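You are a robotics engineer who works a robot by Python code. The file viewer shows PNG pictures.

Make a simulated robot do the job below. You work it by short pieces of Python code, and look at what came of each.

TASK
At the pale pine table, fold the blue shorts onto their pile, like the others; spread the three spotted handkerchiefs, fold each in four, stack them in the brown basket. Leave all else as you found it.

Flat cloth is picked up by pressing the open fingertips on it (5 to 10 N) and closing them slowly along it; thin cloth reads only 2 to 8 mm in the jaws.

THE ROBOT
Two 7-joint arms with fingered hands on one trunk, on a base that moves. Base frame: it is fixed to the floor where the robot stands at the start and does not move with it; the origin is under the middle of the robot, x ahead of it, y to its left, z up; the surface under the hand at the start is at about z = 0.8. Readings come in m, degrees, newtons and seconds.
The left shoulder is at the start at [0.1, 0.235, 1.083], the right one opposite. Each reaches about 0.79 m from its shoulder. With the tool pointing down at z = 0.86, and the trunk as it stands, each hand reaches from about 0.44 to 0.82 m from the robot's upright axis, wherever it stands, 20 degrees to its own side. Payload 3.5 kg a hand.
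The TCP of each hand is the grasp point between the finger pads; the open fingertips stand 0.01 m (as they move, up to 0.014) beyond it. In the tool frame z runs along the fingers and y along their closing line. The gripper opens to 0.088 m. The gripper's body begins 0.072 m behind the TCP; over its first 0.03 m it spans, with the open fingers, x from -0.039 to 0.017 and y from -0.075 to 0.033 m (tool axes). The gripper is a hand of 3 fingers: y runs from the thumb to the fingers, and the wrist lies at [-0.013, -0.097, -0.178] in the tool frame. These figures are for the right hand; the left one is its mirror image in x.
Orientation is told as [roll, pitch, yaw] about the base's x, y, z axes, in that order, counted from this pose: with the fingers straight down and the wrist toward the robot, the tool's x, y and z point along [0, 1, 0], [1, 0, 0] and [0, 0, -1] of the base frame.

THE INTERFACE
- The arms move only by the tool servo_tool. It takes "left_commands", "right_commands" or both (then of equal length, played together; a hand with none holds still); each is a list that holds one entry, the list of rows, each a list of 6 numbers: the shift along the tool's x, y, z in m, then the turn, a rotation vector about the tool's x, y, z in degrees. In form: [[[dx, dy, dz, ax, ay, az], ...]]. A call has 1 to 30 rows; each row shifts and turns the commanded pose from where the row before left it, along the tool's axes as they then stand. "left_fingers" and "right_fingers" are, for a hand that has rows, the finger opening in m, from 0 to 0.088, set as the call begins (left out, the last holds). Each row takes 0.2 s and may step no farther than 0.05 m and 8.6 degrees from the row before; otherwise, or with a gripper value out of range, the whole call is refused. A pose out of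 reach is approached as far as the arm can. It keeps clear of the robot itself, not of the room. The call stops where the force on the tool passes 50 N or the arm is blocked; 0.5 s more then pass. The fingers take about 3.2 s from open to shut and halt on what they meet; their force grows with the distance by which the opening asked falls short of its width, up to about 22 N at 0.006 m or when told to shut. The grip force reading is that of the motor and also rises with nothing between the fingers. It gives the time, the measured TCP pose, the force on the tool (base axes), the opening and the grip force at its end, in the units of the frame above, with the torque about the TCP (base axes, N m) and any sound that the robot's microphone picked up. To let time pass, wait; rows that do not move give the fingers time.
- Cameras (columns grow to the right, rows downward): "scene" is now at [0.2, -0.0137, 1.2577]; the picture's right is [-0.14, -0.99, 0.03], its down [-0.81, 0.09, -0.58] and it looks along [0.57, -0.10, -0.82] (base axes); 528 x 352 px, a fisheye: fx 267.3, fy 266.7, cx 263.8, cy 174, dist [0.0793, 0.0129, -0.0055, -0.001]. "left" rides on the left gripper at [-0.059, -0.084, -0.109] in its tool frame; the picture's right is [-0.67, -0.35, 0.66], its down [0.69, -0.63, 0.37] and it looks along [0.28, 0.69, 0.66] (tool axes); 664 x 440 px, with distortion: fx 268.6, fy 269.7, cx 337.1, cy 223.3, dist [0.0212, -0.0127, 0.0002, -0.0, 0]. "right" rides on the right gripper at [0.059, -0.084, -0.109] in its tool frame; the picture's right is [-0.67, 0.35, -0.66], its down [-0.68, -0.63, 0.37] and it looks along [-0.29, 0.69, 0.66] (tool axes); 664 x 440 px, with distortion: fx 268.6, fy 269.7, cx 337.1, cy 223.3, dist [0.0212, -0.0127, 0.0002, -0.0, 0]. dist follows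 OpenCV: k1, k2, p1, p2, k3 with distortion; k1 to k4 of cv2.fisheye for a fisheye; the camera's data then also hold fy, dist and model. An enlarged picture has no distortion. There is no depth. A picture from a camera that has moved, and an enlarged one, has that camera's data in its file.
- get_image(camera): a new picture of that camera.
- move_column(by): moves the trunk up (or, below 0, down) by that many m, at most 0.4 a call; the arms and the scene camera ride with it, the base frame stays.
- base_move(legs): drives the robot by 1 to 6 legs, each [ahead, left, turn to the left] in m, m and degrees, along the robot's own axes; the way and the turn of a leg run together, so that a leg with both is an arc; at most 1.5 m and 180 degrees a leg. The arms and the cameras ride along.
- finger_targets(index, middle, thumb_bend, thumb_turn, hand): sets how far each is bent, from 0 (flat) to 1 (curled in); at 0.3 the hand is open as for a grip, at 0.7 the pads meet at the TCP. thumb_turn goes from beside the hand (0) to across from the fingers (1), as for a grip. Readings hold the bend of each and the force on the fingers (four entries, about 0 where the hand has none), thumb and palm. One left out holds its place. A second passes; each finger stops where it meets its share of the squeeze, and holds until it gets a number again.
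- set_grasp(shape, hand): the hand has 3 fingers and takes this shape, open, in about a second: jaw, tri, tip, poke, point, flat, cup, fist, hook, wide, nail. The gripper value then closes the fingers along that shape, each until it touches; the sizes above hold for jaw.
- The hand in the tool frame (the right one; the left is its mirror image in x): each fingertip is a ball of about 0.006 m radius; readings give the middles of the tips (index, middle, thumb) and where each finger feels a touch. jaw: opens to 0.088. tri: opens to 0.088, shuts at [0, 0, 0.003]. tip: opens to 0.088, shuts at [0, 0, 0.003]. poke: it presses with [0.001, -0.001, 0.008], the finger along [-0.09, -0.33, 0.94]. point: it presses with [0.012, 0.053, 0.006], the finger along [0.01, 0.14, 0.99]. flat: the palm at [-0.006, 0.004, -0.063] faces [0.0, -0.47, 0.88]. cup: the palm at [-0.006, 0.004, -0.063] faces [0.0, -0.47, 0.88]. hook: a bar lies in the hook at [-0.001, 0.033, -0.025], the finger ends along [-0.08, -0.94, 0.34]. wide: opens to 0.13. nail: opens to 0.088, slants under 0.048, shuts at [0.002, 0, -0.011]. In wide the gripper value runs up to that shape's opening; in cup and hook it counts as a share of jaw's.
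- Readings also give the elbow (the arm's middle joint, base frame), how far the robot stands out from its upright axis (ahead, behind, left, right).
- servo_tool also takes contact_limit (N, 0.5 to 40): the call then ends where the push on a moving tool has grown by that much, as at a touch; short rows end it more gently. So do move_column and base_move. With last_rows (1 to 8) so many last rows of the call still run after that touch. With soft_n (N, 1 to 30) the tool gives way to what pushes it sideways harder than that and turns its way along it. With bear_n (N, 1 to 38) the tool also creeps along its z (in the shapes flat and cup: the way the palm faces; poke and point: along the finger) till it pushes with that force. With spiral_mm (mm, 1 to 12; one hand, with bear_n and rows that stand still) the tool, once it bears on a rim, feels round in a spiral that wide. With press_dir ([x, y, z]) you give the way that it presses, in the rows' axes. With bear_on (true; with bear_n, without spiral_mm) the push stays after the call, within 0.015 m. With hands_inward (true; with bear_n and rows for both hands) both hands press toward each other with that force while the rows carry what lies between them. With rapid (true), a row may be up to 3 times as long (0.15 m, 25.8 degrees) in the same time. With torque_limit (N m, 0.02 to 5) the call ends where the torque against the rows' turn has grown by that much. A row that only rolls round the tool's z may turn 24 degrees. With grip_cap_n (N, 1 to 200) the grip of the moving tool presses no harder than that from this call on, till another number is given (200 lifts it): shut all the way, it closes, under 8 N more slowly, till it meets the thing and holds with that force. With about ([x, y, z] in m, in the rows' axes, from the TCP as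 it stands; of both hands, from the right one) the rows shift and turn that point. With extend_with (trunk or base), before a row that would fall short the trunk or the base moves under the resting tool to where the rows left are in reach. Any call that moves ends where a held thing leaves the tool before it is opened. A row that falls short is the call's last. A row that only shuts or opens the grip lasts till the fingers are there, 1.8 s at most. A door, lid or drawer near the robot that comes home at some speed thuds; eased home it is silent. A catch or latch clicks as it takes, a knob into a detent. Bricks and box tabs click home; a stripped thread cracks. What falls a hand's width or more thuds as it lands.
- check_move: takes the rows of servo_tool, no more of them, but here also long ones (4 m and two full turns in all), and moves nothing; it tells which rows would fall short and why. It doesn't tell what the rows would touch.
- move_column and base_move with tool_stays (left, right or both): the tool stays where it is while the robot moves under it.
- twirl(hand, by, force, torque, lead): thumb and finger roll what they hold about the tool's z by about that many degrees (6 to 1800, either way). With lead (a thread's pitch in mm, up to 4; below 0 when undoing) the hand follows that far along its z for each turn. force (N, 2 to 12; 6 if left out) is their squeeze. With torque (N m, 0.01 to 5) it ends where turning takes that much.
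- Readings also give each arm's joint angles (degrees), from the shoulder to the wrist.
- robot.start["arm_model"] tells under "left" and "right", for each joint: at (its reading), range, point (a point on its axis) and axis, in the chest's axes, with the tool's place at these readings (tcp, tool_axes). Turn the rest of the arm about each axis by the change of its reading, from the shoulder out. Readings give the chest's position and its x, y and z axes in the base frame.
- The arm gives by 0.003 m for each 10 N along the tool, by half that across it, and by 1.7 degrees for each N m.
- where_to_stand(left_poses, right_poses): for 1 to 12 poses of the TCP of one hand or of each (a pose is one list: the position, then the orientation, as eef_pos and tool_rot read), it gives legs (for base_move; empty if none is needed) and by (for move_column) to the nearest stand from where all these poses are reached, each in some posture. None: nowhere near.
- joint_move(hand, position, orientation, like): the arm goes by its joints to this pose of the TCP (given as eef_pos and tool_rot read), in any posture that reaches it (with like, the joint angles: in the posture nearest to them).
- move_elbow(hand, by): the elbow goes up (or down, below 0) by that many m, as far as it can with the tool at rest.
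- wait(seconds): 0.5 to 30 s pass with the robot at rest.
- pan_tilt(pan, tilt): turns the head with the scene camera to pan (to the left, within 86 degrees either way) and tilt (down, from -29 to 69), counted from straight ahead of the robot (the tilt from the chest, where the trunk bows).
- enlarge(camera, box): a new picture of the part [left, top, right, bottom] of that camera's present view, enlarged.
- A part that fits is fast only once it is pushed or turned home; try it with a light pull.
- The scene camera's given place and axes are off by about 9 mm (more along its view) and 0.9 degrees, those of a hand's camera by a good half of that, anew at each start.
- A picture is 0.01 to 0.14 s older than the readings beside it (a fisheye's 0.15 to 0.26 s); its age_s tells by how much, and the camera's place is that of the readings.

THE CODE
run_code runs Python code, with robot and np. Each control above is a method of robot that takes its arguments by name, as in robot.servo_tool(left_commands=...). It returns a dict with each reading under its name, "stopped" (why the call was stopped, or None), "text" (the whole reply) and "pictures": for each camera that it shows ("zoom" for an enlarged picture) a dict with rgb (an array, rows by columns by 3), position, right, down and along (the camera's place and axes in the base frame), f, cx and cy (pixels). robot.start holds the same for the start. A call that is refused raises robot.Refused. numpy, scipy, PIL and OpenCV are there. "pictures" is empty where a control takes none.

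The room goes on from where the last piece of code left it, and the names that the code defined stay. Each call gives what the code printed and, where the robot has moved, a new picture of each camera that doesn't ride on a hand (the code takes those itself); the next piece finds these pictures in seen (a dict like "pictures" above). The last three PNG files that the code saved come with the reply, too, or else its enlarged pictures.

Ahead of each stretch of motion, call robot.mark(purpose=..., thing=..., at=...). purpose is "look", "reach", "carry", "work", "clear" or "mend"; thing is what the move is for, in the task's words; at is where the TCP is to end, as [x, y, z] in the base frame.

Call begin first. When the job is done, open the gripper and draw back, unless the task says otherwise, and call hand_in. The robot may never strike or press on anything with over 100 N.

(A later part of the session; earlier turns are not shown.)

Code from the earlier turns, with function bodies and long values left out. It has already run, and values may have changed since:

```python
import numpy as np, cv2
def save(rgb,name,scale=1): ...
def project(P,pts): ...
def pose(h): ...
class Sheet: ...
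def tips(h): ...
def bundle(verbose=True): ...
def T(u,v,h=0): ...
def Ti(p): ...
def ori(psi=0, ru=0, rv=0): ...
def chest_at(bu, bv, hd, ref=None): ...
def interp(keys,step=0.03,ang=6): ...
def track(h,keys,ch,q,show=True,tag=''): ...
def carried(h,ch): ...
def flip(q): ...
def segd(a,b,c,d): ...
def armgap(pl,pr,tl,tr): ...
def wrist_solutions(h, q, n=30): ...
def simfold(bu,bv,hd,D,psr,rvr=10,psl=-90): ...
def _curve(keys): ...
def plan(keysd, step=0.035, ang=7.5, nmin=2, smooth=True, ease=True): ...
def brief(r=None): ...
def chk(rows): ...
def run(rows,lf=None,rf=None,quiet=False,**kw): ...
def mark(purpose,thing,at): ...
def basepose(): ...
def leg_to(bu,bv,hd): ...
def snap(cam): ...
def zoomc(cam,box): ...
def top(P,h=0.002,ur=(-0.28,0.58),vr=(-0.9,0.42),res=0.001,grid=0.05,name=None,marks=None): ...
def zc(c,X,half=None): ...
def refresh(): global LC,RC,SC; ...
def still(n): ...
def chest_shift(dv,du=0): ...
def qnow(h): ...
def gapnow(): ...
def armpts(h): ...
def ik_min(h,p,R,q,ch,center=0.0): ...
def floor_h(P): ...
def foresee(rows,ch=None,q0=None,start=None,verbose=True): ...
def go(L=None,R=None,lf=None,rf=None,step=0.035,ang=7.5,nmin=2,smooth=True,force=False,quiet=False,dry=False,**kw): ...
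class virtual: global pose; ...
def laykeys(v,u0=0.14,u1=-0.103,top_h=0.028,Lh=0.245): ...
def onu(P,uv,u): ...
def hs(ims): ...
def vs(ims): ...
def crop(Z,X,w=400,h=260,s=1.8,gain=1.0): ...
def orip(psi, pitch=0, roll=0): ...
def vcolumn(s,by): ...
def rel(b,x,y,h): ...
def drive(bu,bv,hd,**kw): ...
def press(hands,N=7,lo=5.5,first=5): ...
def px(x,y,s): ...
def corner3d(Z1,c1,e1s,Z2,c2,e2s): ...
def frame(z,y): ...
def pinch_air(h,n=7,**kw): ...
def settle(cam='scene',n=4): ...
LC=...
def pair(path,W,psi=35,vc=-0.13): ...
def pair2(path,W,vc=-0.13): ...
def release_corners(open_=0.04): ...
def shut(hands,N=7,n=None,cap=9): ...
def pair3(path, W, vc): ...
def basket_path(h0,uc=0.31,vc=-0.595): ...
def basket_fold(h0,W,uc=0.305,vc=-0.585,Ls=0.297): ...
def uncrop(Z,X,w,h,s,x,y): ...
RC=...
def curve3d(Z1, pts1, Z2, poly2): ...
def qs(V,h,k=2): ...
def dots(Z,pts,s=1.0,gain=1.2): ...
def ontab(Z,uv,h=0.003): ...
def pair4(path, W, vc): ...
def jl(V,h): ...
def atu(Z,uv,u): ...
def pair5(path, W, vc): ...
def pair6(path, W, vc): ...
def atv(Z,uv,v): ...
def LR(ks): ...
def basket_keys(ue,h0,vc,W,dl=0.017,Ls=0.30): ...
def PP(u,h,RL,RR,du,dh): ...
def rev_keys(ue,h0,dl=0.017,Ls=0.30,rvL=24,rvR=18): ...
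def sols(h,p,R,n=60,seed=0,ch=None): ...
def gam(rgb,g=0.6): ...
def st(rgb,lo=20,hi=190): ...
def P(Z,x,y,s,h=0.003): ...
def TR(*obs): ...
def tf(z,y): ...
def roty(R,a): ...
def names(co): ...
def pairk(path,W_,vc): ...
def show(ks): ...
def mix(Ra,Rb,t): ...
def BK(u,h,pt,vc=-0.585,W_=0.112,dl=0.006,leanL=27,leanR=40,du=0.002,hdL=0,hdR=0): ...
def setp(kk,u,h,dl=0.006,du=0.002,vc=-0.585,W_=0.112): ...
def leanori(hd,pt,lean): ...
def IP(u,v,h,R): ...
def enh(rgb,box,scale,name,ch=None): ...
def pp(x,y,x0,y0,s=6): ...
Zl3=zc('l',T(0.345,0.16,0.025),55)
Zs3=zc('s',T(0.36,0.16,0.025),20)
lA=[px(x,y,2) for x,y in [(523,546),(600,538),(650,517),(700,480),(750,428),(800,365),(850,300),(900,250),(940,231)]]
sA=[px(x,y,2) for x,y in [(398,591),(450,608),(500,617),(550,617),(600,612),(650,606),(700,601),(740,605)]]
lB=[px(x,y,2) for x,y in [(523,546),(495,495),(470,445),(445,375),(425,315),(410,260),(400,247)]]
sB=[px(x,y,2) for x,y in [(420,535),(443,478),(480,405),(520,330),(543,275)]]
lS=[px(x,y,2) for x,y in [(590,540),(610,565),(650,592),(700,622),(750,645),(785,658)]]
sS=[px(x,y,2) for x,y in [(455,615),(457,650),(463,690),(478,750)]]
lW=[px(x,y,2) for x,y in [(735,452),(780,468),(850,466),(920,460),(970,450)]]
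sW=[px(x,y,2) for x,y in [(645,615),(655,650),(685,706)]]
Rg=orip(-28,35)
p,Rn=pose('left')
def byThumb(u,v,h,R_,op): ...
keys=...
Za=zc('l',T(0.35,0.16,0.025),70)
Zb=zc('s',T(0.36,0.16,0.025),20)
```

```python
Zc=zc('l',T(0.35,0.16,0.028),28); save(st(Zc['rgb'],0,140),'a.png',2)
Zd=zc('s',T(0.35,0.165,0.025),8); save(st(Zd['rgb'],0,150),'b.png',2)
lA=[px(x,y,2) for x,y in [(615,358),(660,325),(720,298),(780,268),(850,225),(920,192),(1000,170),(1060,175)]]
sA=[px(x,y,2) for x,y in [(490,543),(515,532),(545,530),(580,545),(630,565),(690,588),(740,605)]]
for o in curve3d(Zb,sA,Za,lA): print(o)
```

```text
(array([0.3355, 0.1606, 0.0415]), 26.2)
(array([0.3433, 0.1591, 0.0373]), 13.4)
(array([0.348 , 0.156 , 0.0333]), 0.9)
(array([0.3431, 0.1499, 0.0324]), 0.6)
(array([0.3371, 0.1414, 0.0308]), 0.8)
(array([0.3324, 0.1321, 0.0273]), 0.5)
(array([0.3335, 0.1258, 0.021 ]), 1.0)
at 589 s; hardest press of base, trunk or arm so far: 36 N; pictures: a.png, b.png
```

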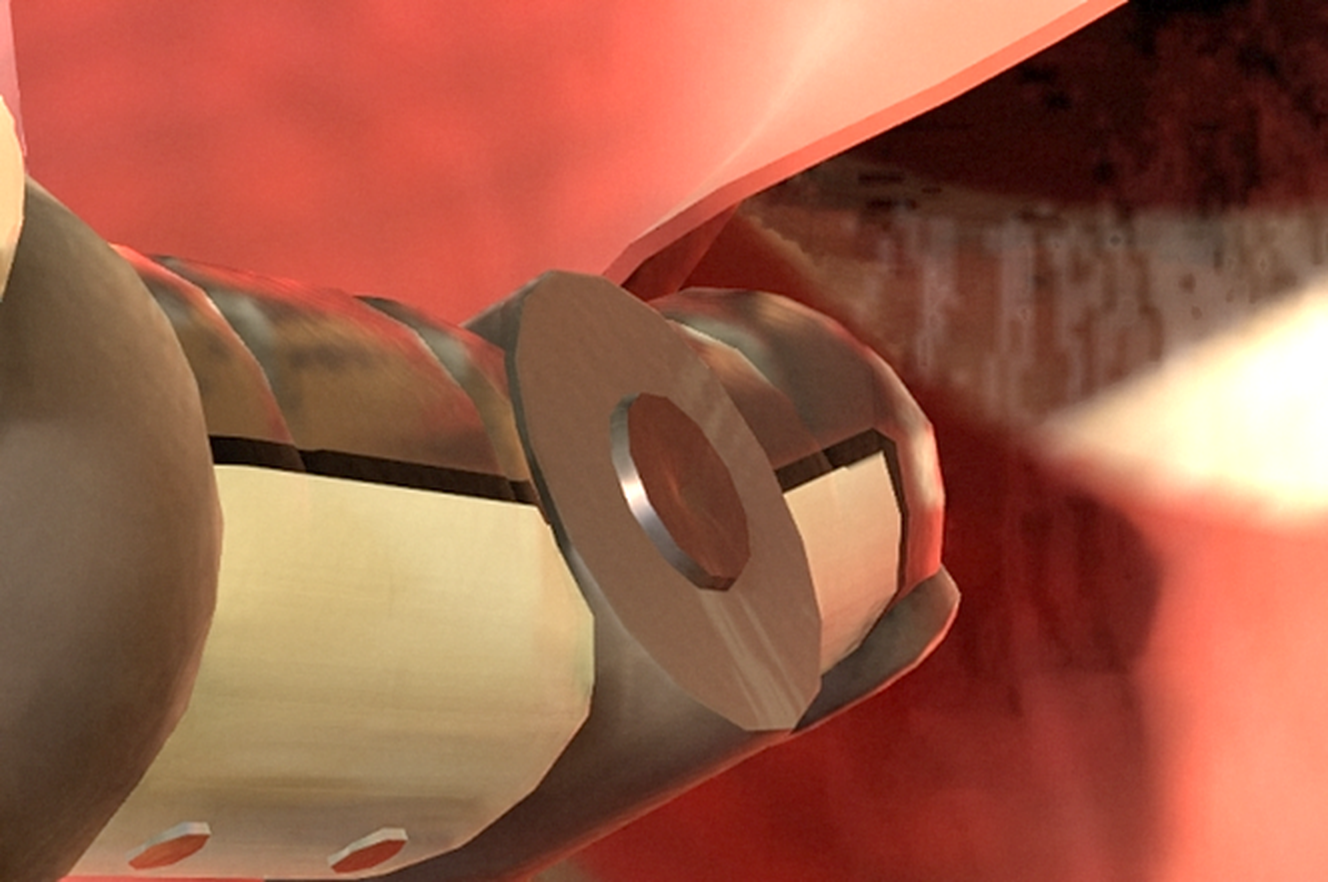

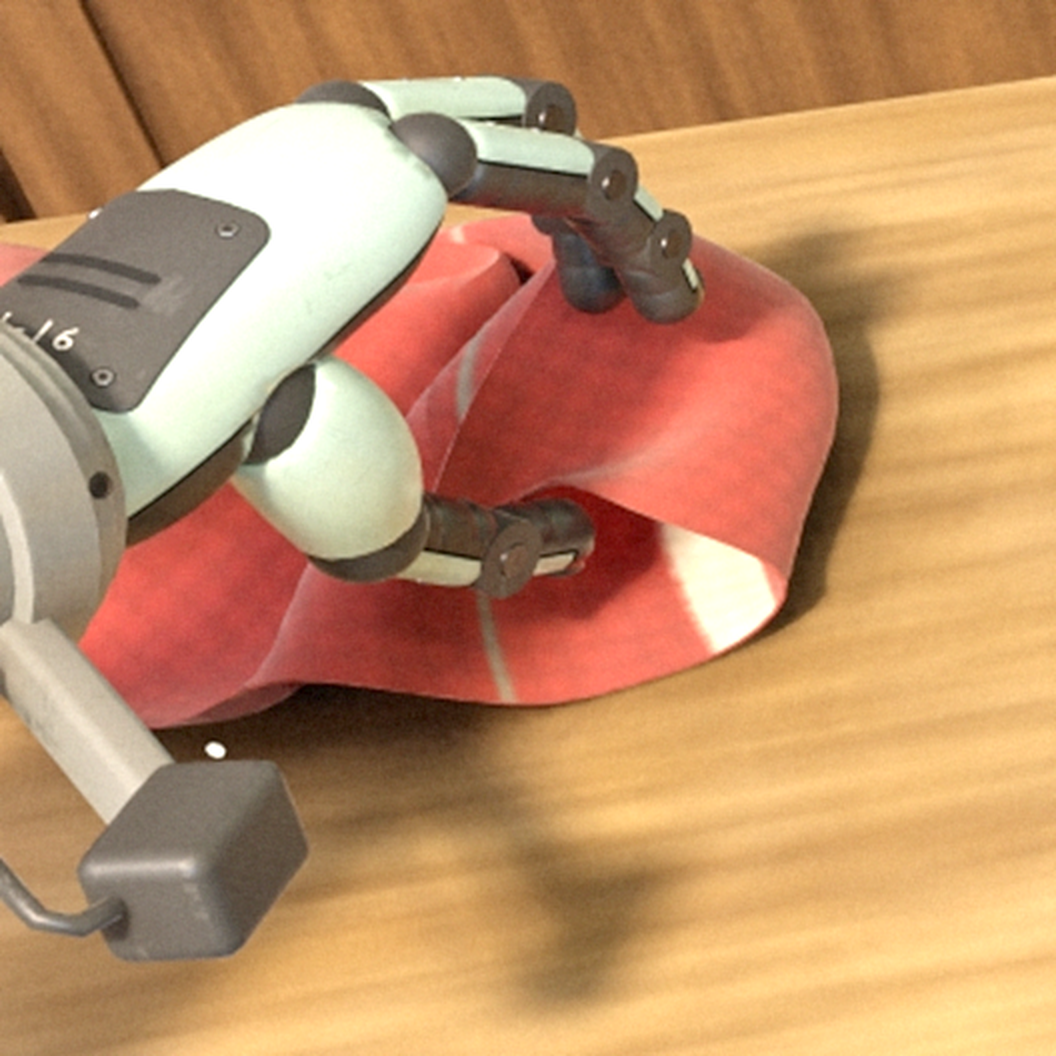

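```python
p,Rn=pose('left')
tgt=T(*(Ti(p)+np.array([0.0055,-0.003,-0.003])))
mark('reach','red handkerchief',tgt)
go(L=[(tgt,Rg)],nmin=2,quiet=True)
pinch_air('left',7,grip_cap_n=9)
refresh()
Za=zc('l',T(0.36,0.155,0.03),60); save(st(Za['rgb'],0,170),'a.png',2)
Zb=zc('s',T(0.36,0.16,0.025),20); save(st(Zb['rgb'],10,190),'b.png',2)
```

```text
left grip 8.9 gap 0.0065 dist [0.0087 0.0095] [[-0.0015, 0.0021, 0.0036], [0.0097, -0.0009, 0.0046], [0.0018, -0.0059, 0.0032]] None
at 594 s; hardest press of base, trunk or arm so far: 36 N; pictures: scene, a.png, b.png
```

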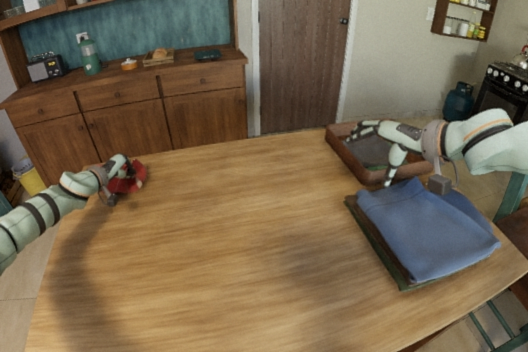

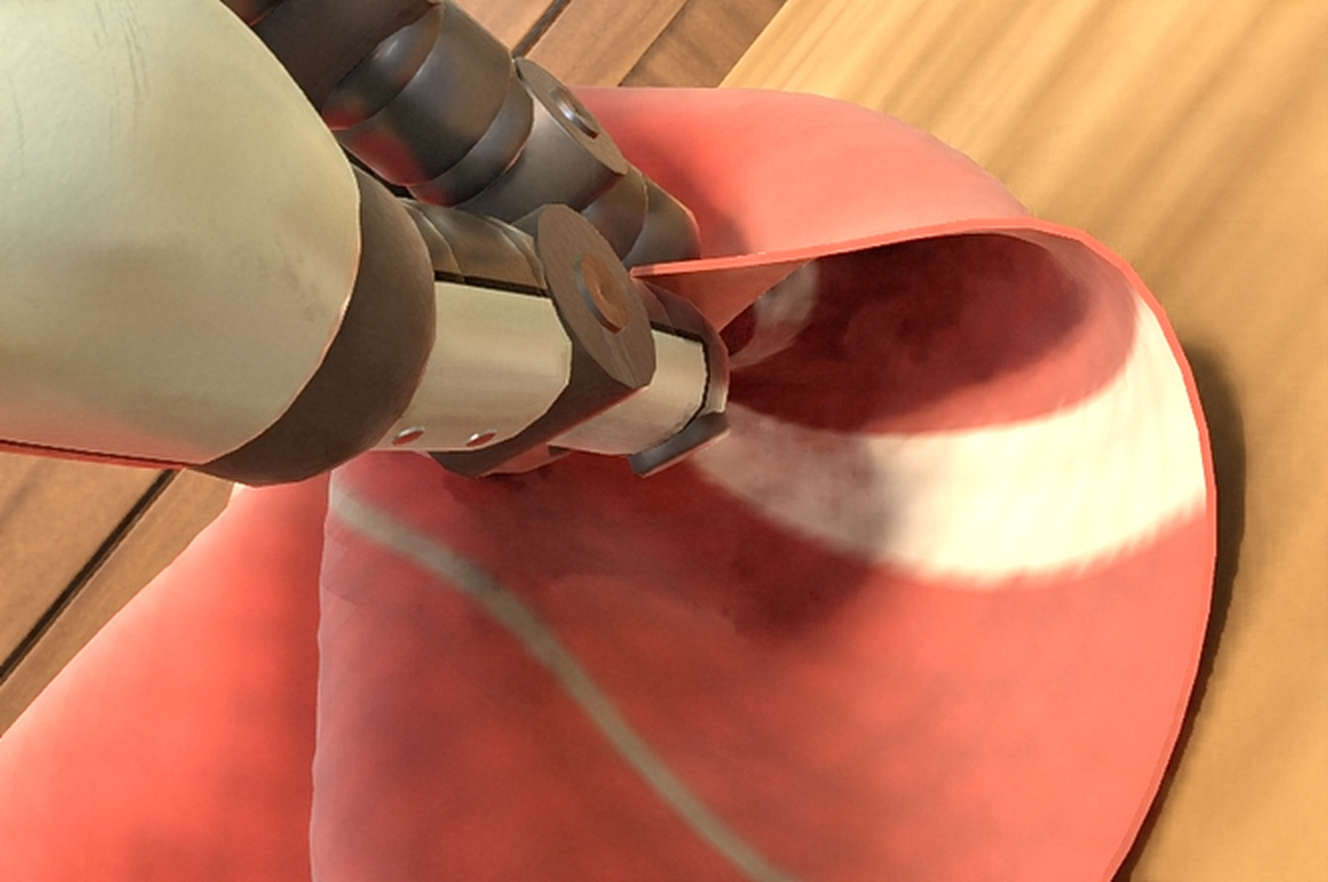

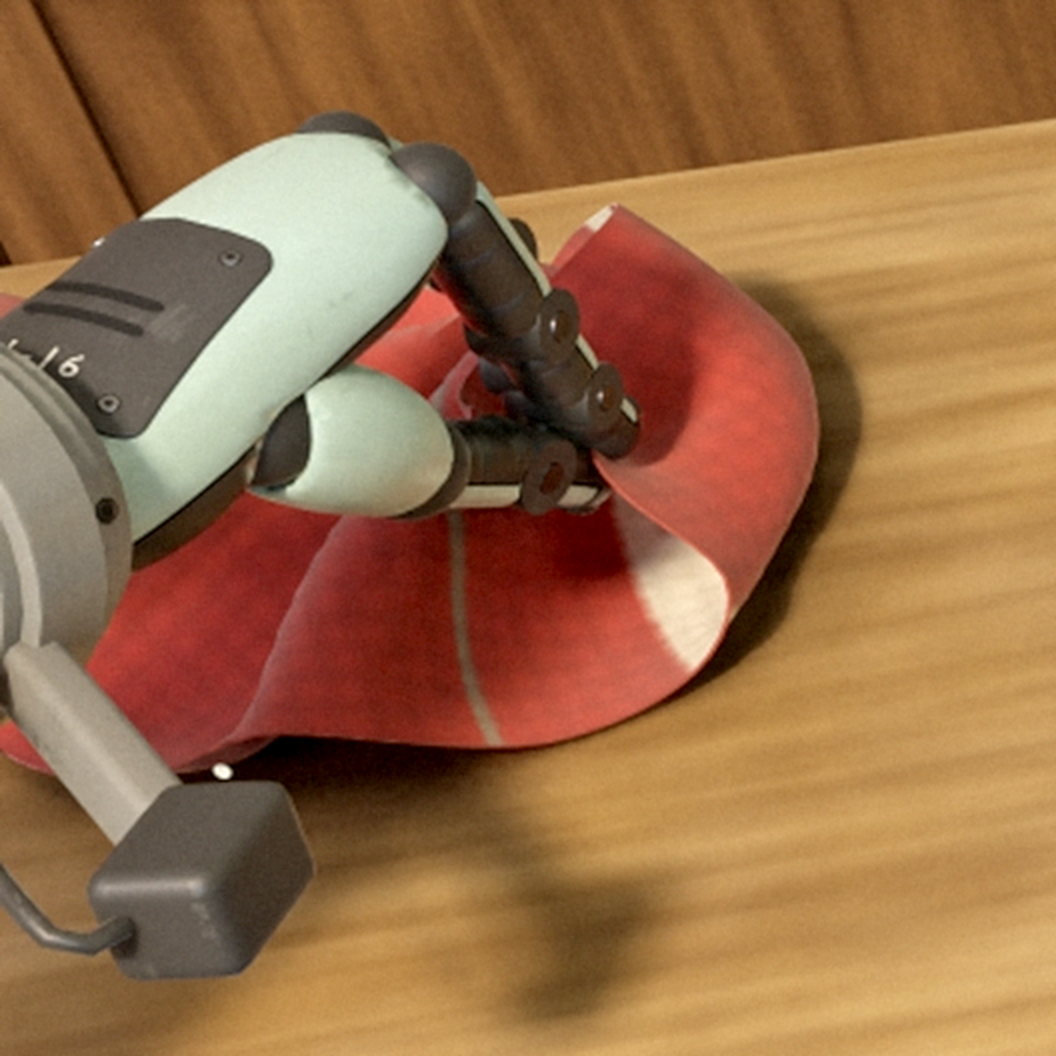

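```python
keys=[(T(0.358,0.142,0.075),orip(-28,33)),(T(0.325,0.118,0.14),orip(-30,29)),(T(0.28,0.085,0.19),orip(-32,26))]
mark('carry','red handkerchief',keys[-1][0])
go(L=keys,step=0.025)
t_=tips('left'); print(np.linalg.norm(t_[:2]-t_[2],axis=1))
refresh()
save(LC['rgb'],'a.png',1.5)
Zb=zc('s',T(0.33,0.16,0.08),55); save(st(Zb['rgb'],10,190),'b.png',2)
```

```text
l uvh [0.2798 0.085  0.1903] rpy [ -0.2 -25.8 -31.7] F [1.2, 2.4, 0.3] open 0.0 grip 9.2 ff [0.0, 0.0, 0.1, 0.0, 0.0, 0.1] q [ 133   69 -140   88   -4   -4  136]
r uvh [ 0.0482 -0.3366  0.2104] rpy [ -0.1 -24.9  20.4] F [-0.1, 1.1, -0.2] open 0.0862 grip 0.0 ff [0.0, 0.0, 0.1, 0.1, 0.0, 0.0] q [ 135   82 -126  114   61  -10   60]
t 596.1 base [0.1093, -0.013, -22.2] chest [0.1514, -0.0292, 1.0768]
   left joints allow a turn about the tool's z of : [80.0, 0.0]
   hardest press of base, trunk or arm so far : 36 N
   stops so far : 2
[0.0087 0.0095]
at 596 s; hardest press of base, trunk or arm so far: 36 N; pictures: scene, a.png, b.png
```

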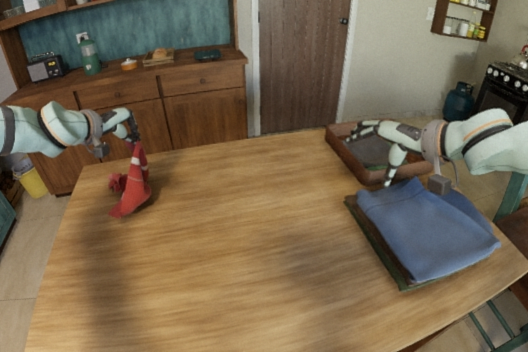

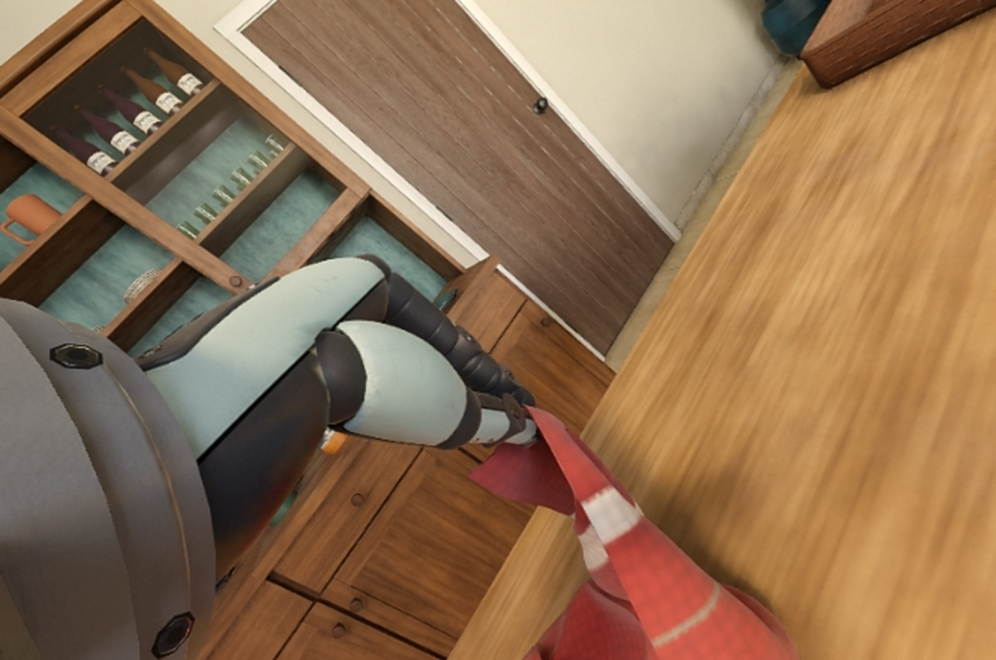

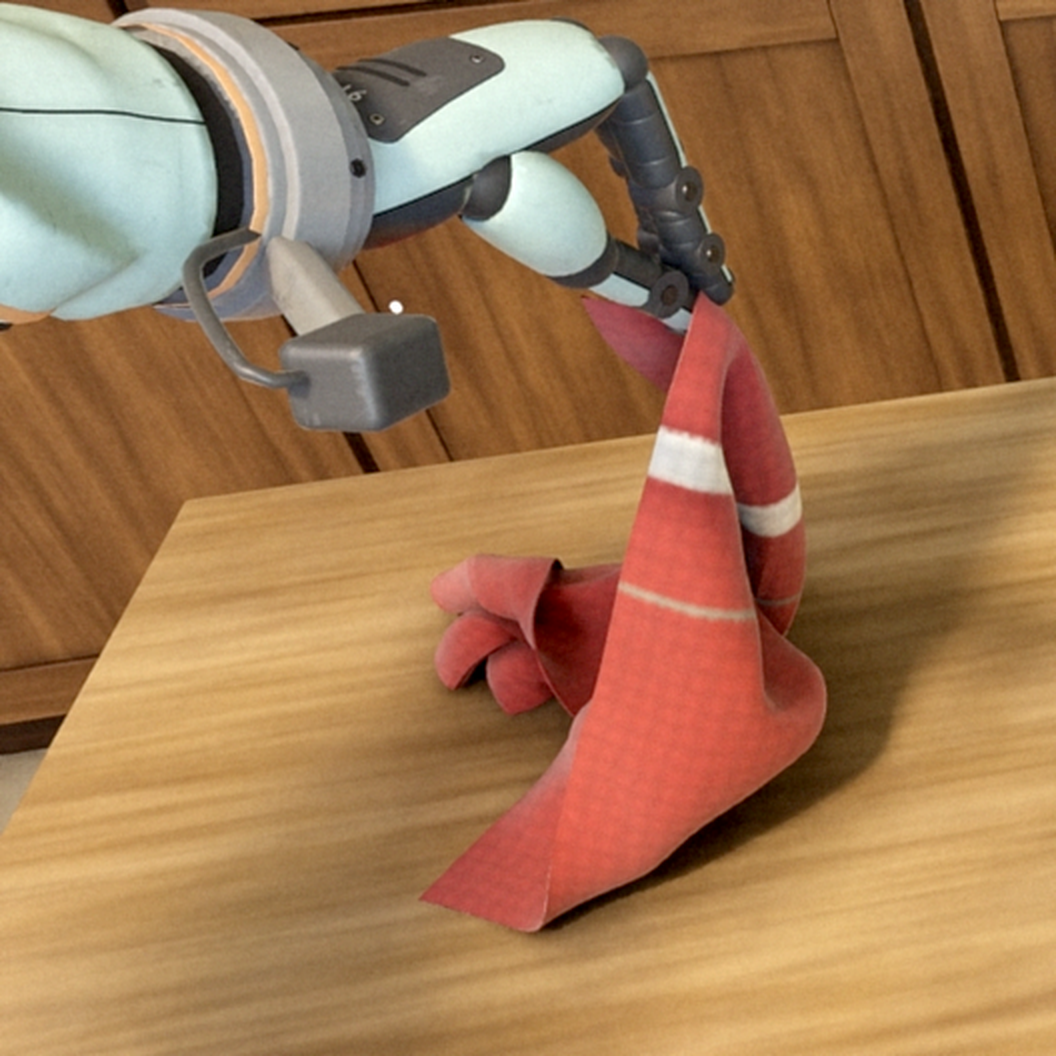

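```python
print(P(Zb,420,897,2,0.005),P(Zb,540,928,2,0.003),P(Zb,820,720,2,0.02),P(Zb,515,712,2,0.003),P(Zb,450,688,2,0.003))
X=T(0.27,0.15,0.05)
print(project(RC,[X]),project(LC,[X]))
Zr=zc('r',T(0.29,0.14,0.08),60); save(st(Zr['rgb'],10,200),'a.png',2)
Zl=zc('l',T(0.28,0.09,0.18),70); save(st(Zl['rgb'],10,200),'b.png',2)
save(RC['rgb'],'c.png',1.5)
```

```text
[0.2528 0.22   0.005 ] [0.2313 0.1821 0.003 ] [0.2873 0.0991 0.02  ] [0.3399 0.2087 0.003 ] [0.3595 0.2334 0.003 ]
[[111.3224  37.711 ]] [[454.4062 486.5514]]
at 596 s; hardest press of base, trunk or arm so far: 36 N; pictures: a.png, b.png, c.png
```

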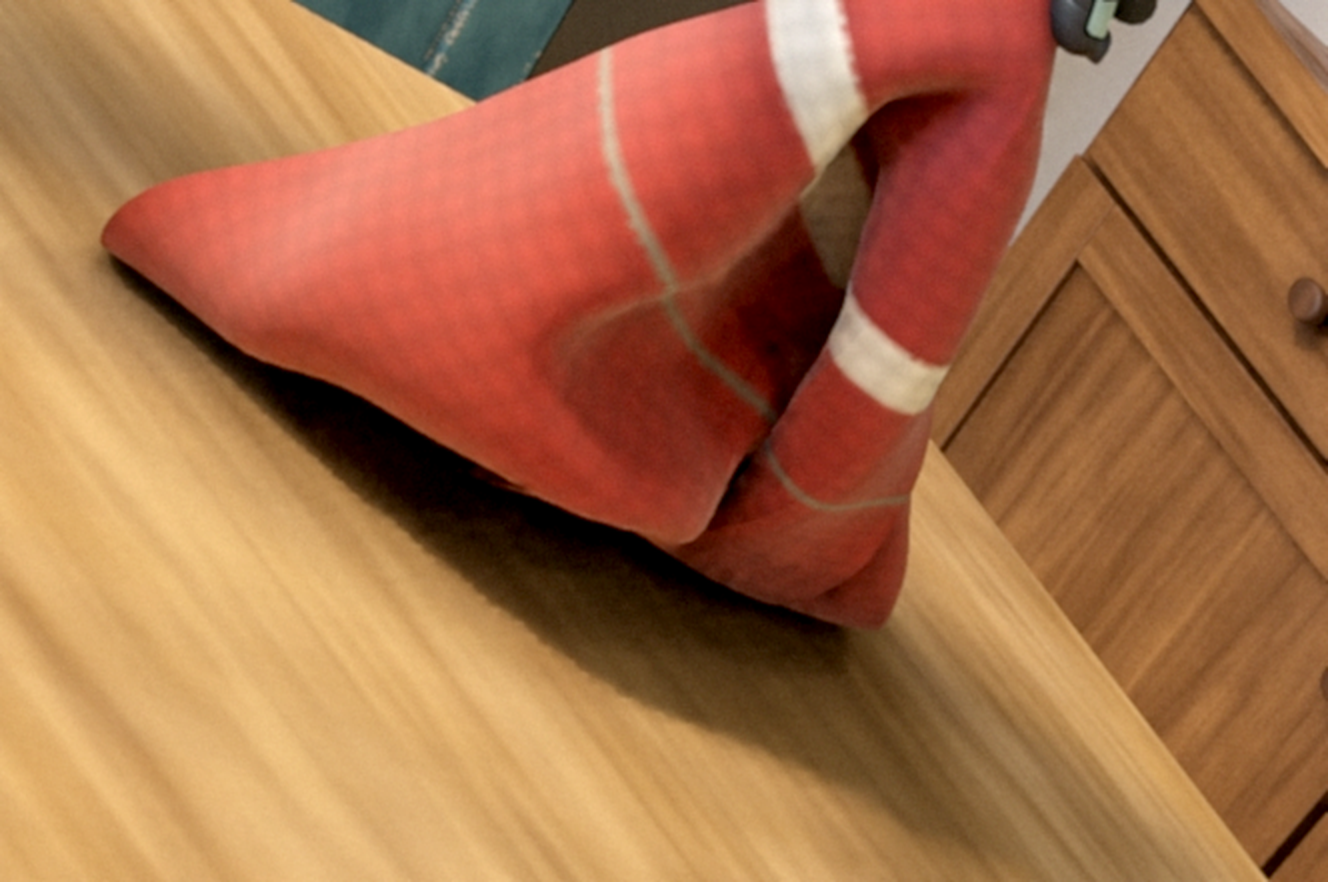

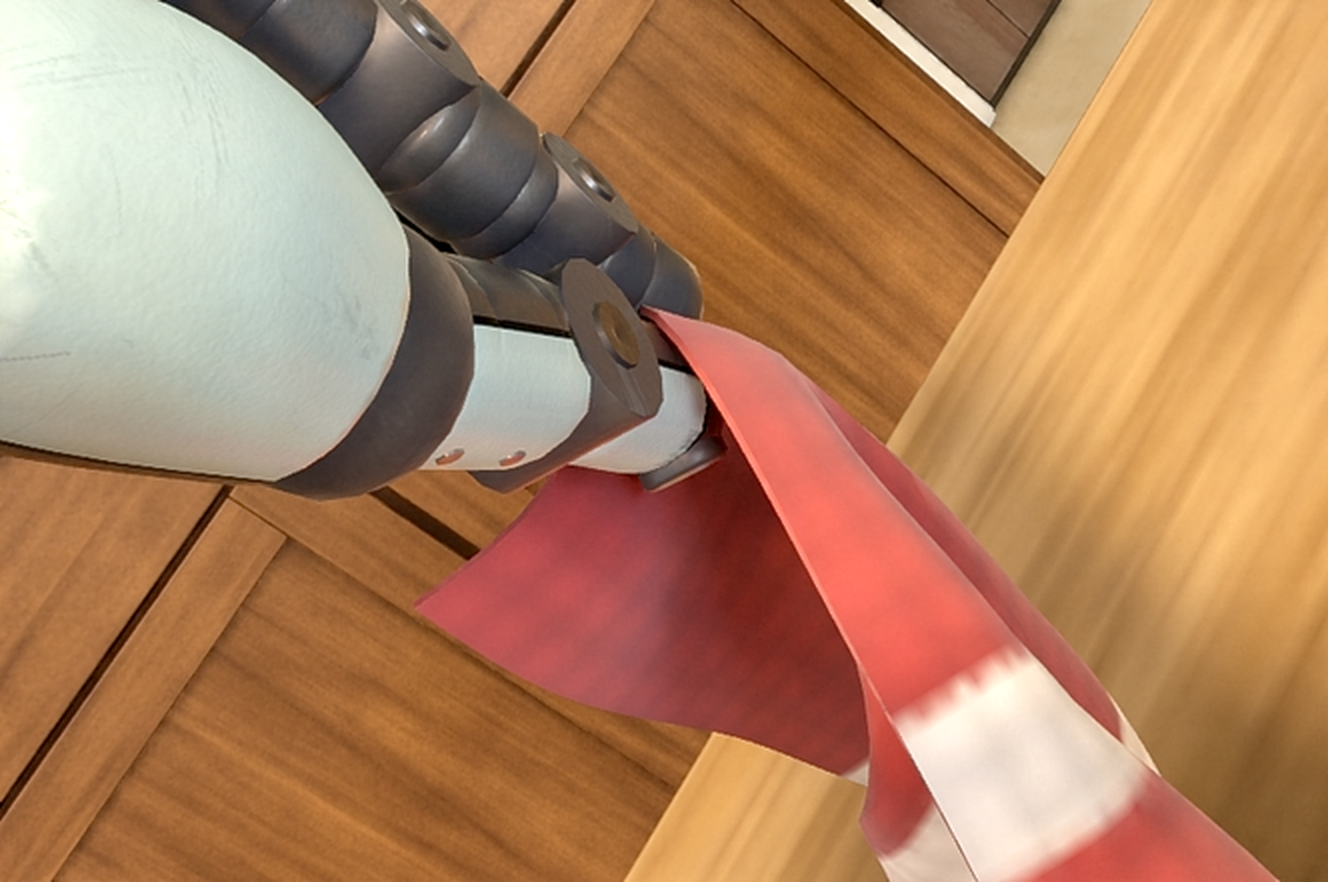

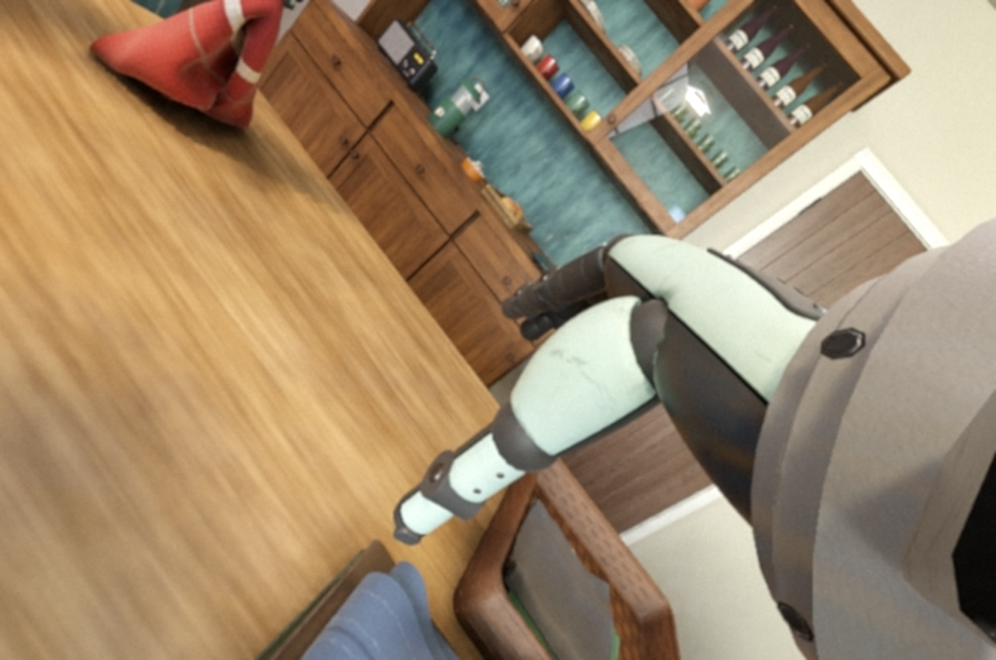

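```python
def w2c(u,v,h,hd,pt):
    b,th=basepose(); th=np.radians(th)
    x,y=u+0.485,v+0.13
    return (T(b[0]+x*np.cos(th)-y*np.sin(th),b[1]+x*np.sin(th)+y*np.cos(th),h),orip(hd+np.degrees(th),pt))
keys=[w2c(0.205,0.06,0.25,-17,28),w2c(0.18,-0.03,0.325,-17,32)]
print([np.round(Ti(k[0]),3) for k in keys])
go(L=keys,dry=True)
```

```text
[array([ 0.237, -0.002,  0.25 ]), array([ 0.19 , -0.082,  0.325])]
foresee {'left': {'arm': 0.312, 'cam': 0.255, 'err': np.float64(0.0), 'q': [158, 50, -144, 99, 44, -21, 122], 'elb': [-0.13, 0.22, 0.54]}, 'right': {'arm': 0.271, 'cam': 0.274, 'err': np.float64(0.0), 'q': [135, 82, -126, 113, 61, -10, 60], 'elb': [-0.35, -0.51, 0.43]}} gap 0.244
9 rows: every row is in reach
at 596 s; hardest press of base, trunk or arm so far: 36 N; pictures: scene
```

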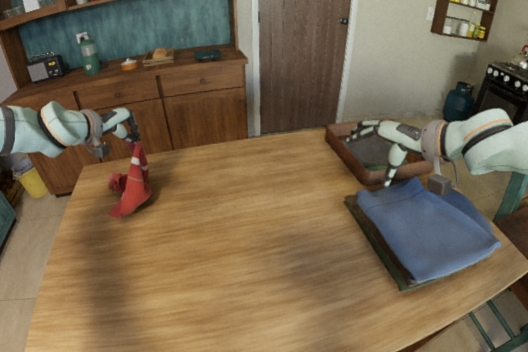

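```python
print(np.round(Ti(pose('left')[0]),3))
keys=[w2c(0.205,0.06,0.25,-17,28),w2c(0.18,-0.03,0.325,-17,32)]
mark('carry','red handkerchief',keys[-1][0])
go(L=keys,step=0.025)
t_=tips('left'); print(np.linalg.norm(t_[:2]-t_[2],axis=1))
refresh()
Zb=zc('s',T(0.22,-0.03,0.16),85); save(st(Zb['rgb'],10,190),'b.png',2)
save(RC['rgb'],'c.png',1.5)
```

```text
[0.28  0.085 0.19 ]
l uvh [ 0.1892 -0.0802  0.3239] rpy [ -0.3 -32.2 -32.1] F [-0.7, 1.1, -0.9] open 0.0 grip 9.2 ff [0.0, 0.1, 0.0, 0.0, 0.1, 0.0] q [ 159   51 -144  100   43  -21  123]
r uvh [ 0.048  -0.337   0.2103] rpy [  0.  -24.9  20.5] F [0.3, 1.8, 0.0] open 0.0862 grip 0.0 ff [0.0, 0.0, 0.0, 0.0, 0.0, 0.0] q [ 136   82 -126  114   61  -10   60]
t 599.8 base [0.1093, -0.013, -22.2] chest [0.1512, -0.0296, 1.0765]
   left joints allow a turn about the tool's z of : [120.0, -110.0]
   hardest press of base, trunk or arm so far : 36 N
   stops so far : 2
[0.0083 0.0103]
at 600 s; hardest press of base, trunk or arm so far: 36 N; pictures: scene, b.png, c.png
```

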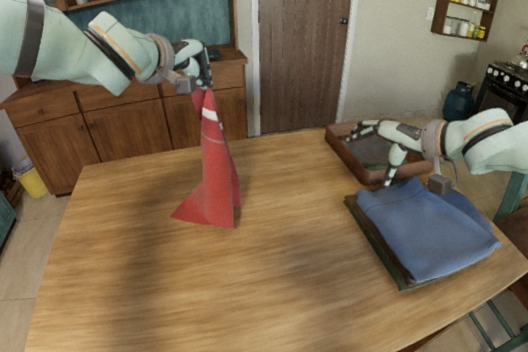

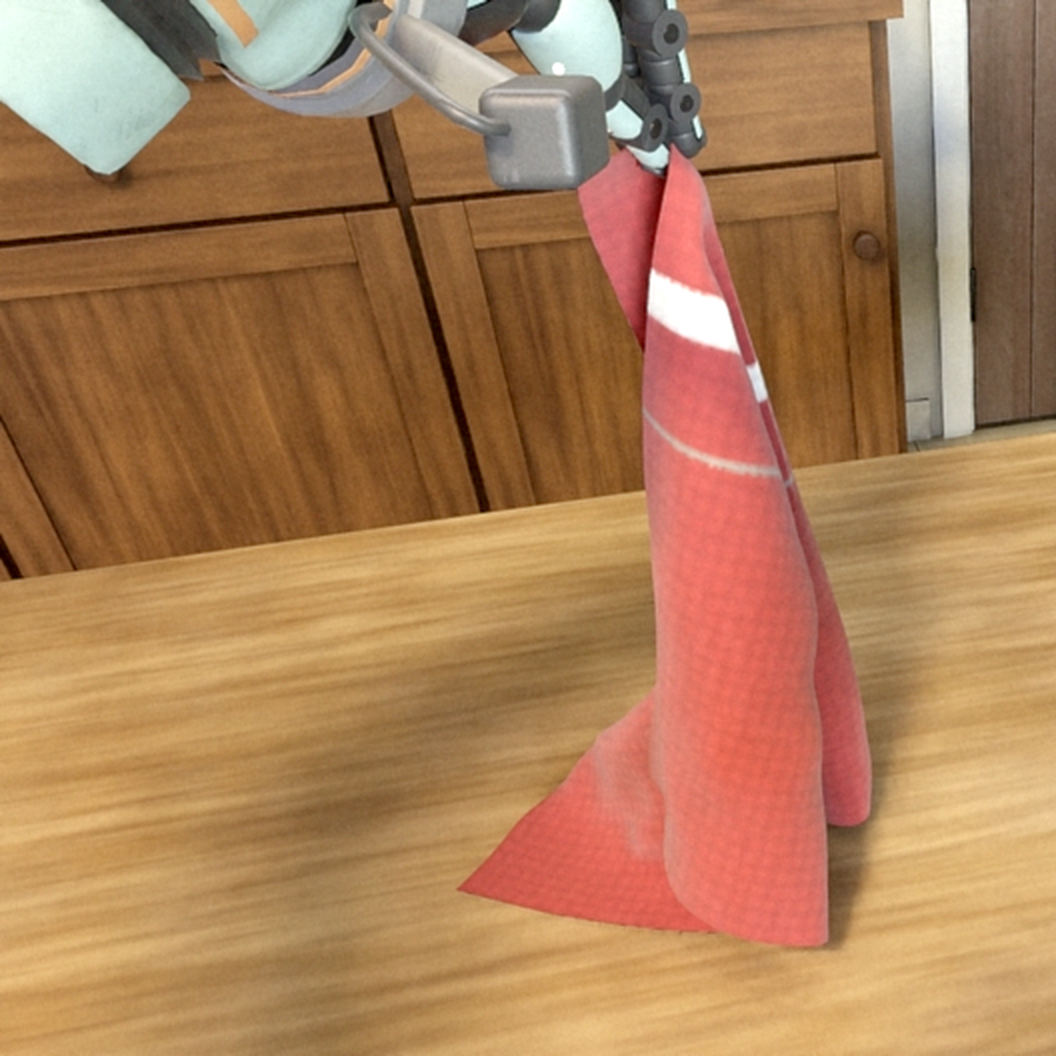

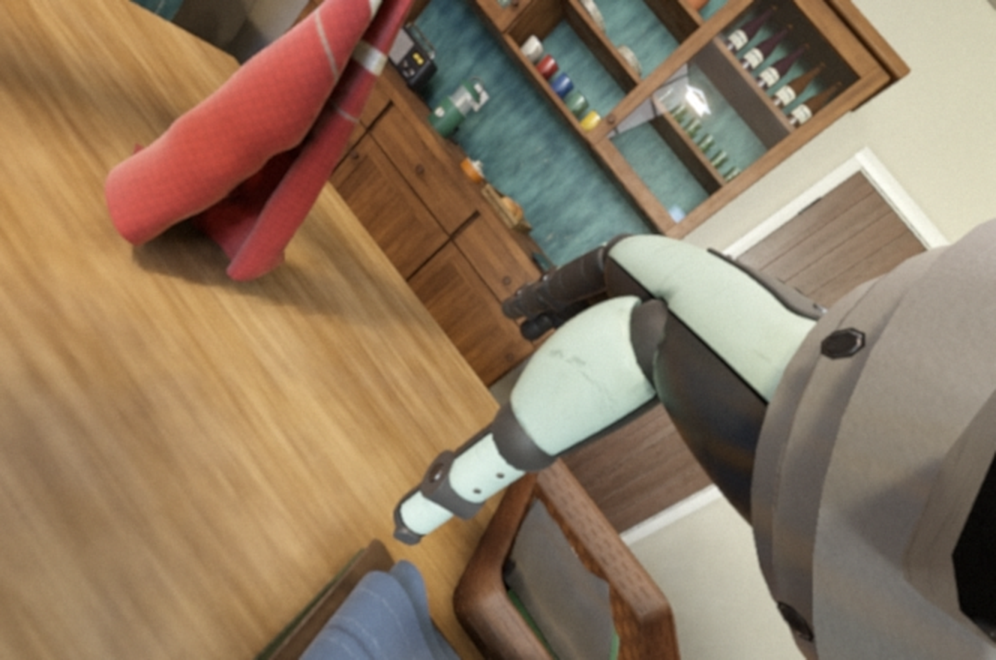

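```python
print('C3',P(Zb,457,888,2,0.002))
Zr=zc('r',T(0.17,-0.06,0.09),75); save(st(Zr['rgb'],5,170),'a.png',2)
Zs=zc('s',T(0.17,-0.04,0.05),42); save(st(Zs['rgb'],20,170),'b.png',2)
save(st(LC['rgb'],5,200),'c.png',1.5)
print(Ti(np.array(SC['position'])),Ti(np.array(RC['position'])),Ti(np.array(LC['position'])))
```

```text
C3 [0.2104 0.0517 0.002 ]
[-0.2607 -0.066   0.4787] [-0.0933 -0.3321  0.276 ] [ 0.0424 -0.0604  0.375 ]
at 601 s; hardest press of base, trunk or arm so far: 36 N; pictures: a.png, b.png, c.png
```

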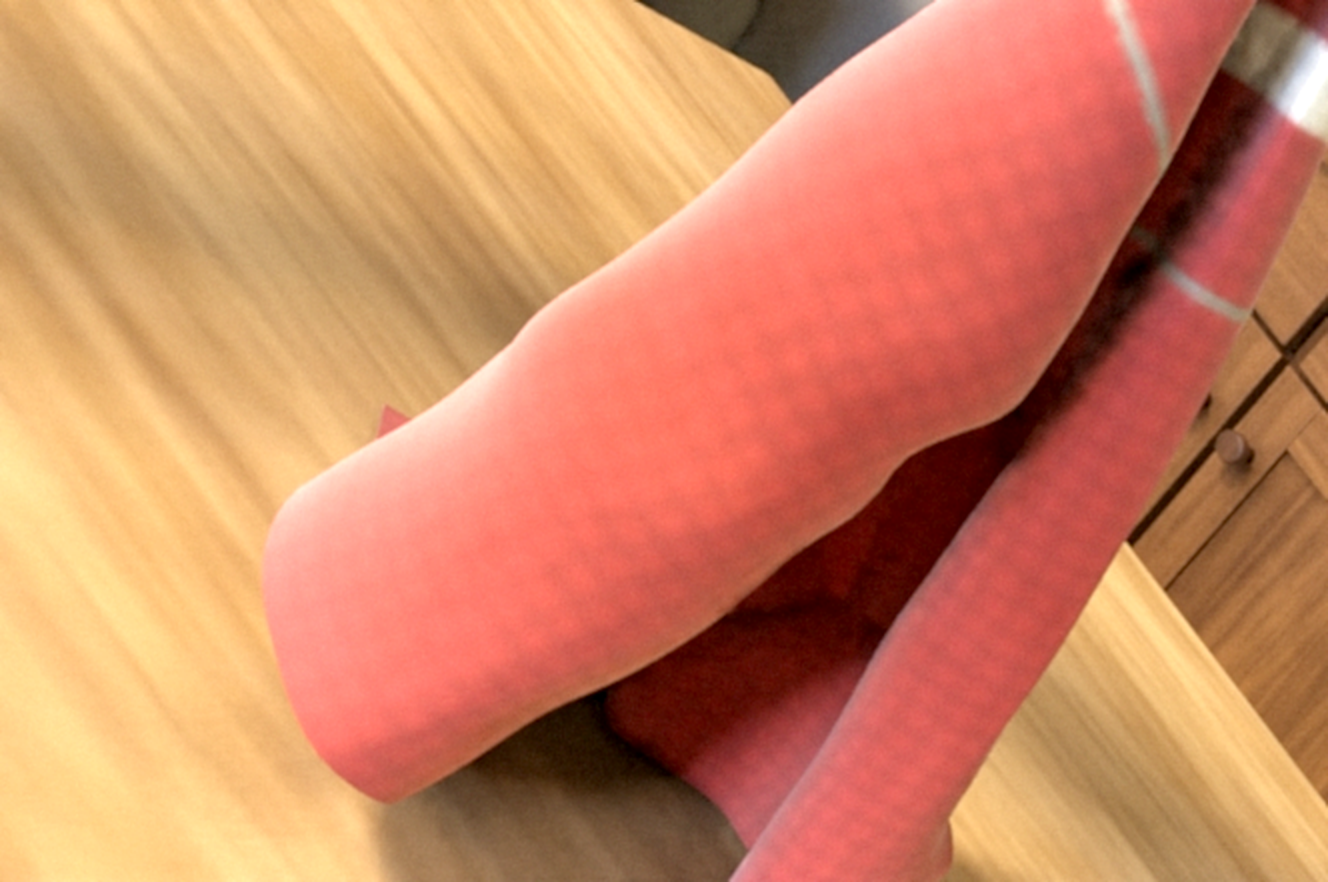

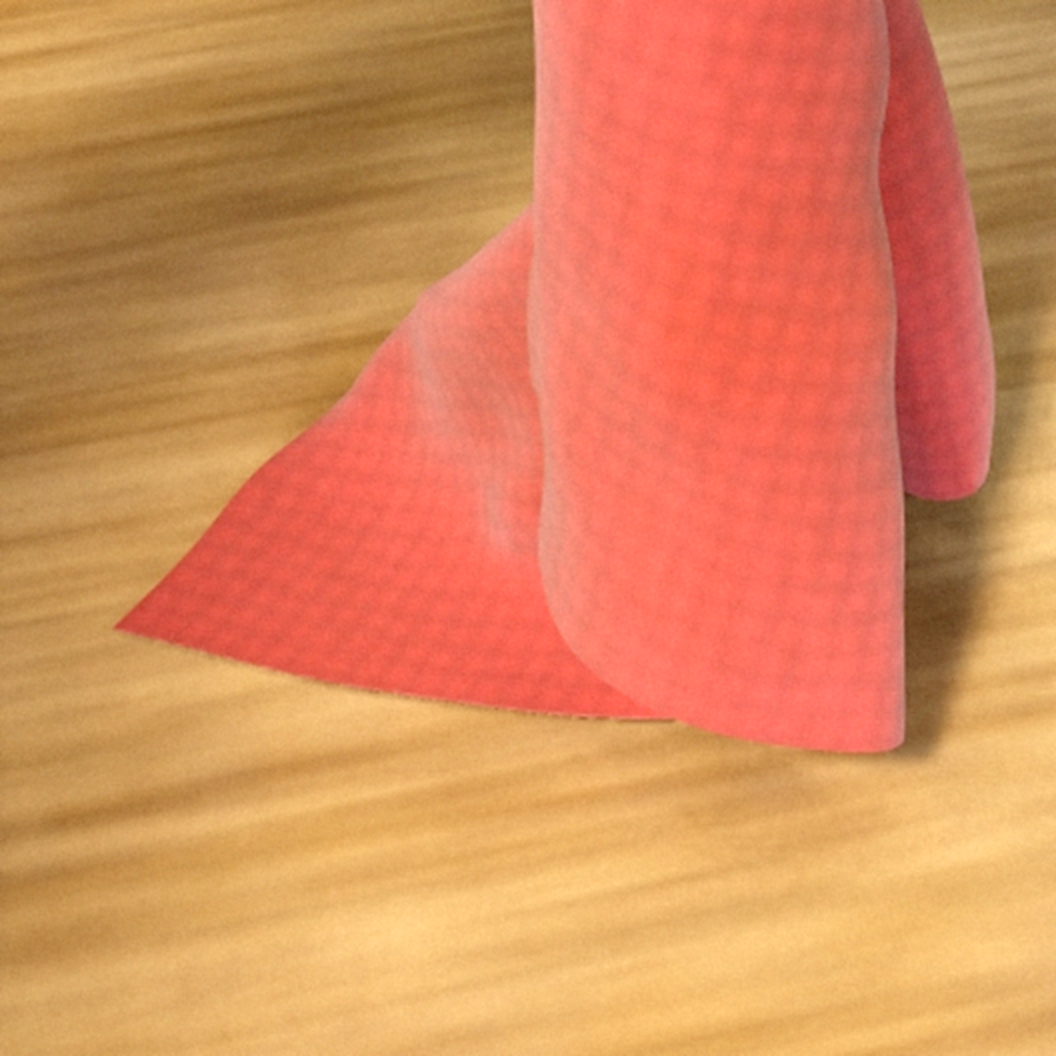

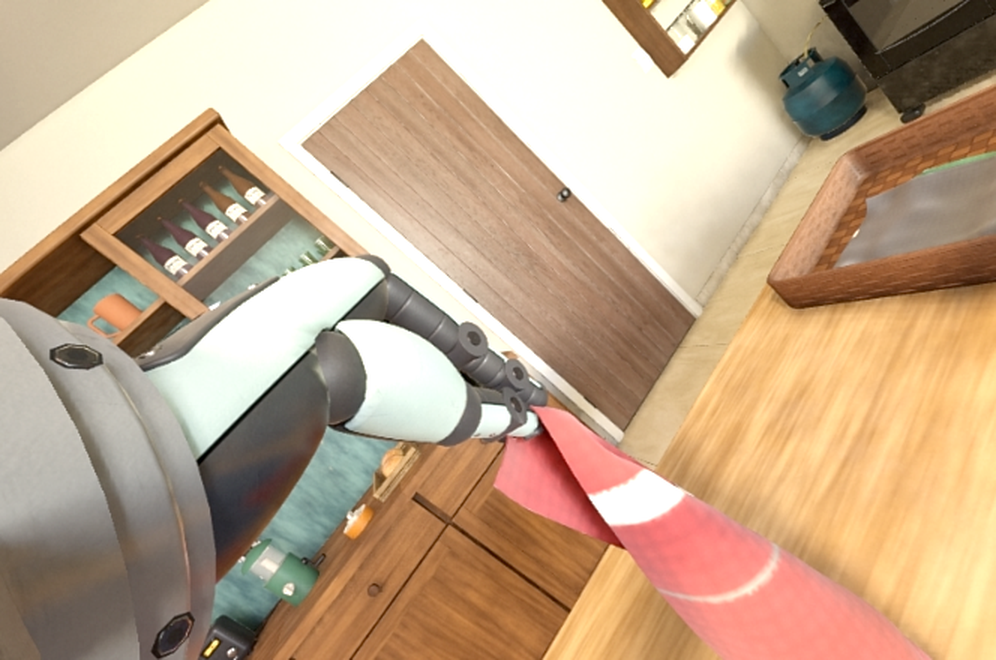

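```python
for u,v,h,hd,pt in [(0.12,-0.08,0.42,10,35),(0.12,-0.08,0.42,25,35),(0.12,-0.08,0.42,40,30),(0.15,-0.05,0.42,30,40),(0.10,-0.05,0.42,30,20),(0.15,-0.05,0.42,50,25)]:
    print('---',u,v,h,hd,pt)
    go(L=[w2c(u,v,h,hd,pt)],dry=True)
```

```text
--- 0.12 -0.08 0.42 10 35
foresee {'left': {'arm': 0.429, 'cam': 0.394, 'err': np.float64(0.06), 'q': [166, 26, -144, 78, 110, -52, 103], 'elb': [-0.19, 0.09, 0.56]}, 'right': {'arm': 0.271, 'cam': 0.274, 'err': np.float64(0.0), 'q': [135, 81, -127, 113, 61, -10, 59], 'elb': [-0.35, -0.51, 0.43]}} gap 0.202
4 rows: every row is in reach
--- 0.12 -0.08 0.42 25 35
foresee {'left': {'arm': 0.422, 'cam': 0.375, 'err': np.float64(0.02), 'q': [167, 31, -130, 86, 111, -83, 125], 'elb': [-0.19, 0.12, 0.57]}, 'right': {'arm': 0.271, 'cam': 0.274, 'err': np.float64(0.0), 'q': [135, 81, -127, 113, 61, -10, 59], 'elb': [-0.35, -0.51, 0.43]}} gap 0.178
8 rows: every row is in reach
--- 0.12 -0.08 0.42 40 30
foresee {'left': {'arm': 0.382, 'cam': 0.374, 'err': np.float64(0.0), 'q': [166, 19, -138, 70, 134, -93, 124], 'elb': [-0.21, 0.06, 0.55]}, 'right': {'arm': 0.271, 'cam': 0.274, 'err': np.float64(0.0), 'q': [135, 81, -127, 113, 61, -10, 59], 'elb': [-0.35, -0.51, 0.43]}} gap 0.172
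11 rows: every row is in reach
--- 0.15 -0.05 0.42 30 40
foresee {'left': {'arm': 0.382, 'cam': 0.374, 'err': np.float64(0.0), 'q': [167, 26, -140, 83, 109, -78, 127], 'elb': [-0.2, 0.09, 0.56]}, 'right': {'arm': 0.271, 'cam': 0.274, 'err': np.float64(0.0), 'q': [135, 81, -127, 113, 61, -10, 59], 'elb': [-0.35, -0.51, 0.43]}} gap 0.179
9 rows: every row is in reach
--- 0.1 -0.05 0.42 30 20
foresee {'left': {'arm': 0.421, 'cam': 0.376, 'err': np.float64(0.032), 'q': [167, 23, -144, 67, 144, -82, 101], 'elb': [-0.2, 0.08, 0.56]}, 'right': {'arm': 0.271, 'cam': 0.274, 'err': np.float64(0.0), 'q': [135, 81, -127, 113, 61, -10, 59], 'elb': [-0.35, -0.51, 0.43]}} gap 0.216
9 rows: every row is in reach
--- 0.15 -0.05 0.42 50 25
foresee {'left': {'arm': 0.382, 'cam': 0.374, 'err': np.float64(0.0), 'q': [158, 15, -144, 51, 146, -102, 120], 'elb': [-0.17, 0.04, 0.52]}, 'right': {'arm': 0.271, 'cam': 0.274, 'err': np.float64(0.0), 'q': [135, 81, -127, 113, 61, -10, 59], 'elb': [-0.35, -0.51, 0.43]}} gap 0.189
12 rows: every row is in reach
at 601 s; hardest press of base, trunk or arm so far: 36 N; pictures: scene
```

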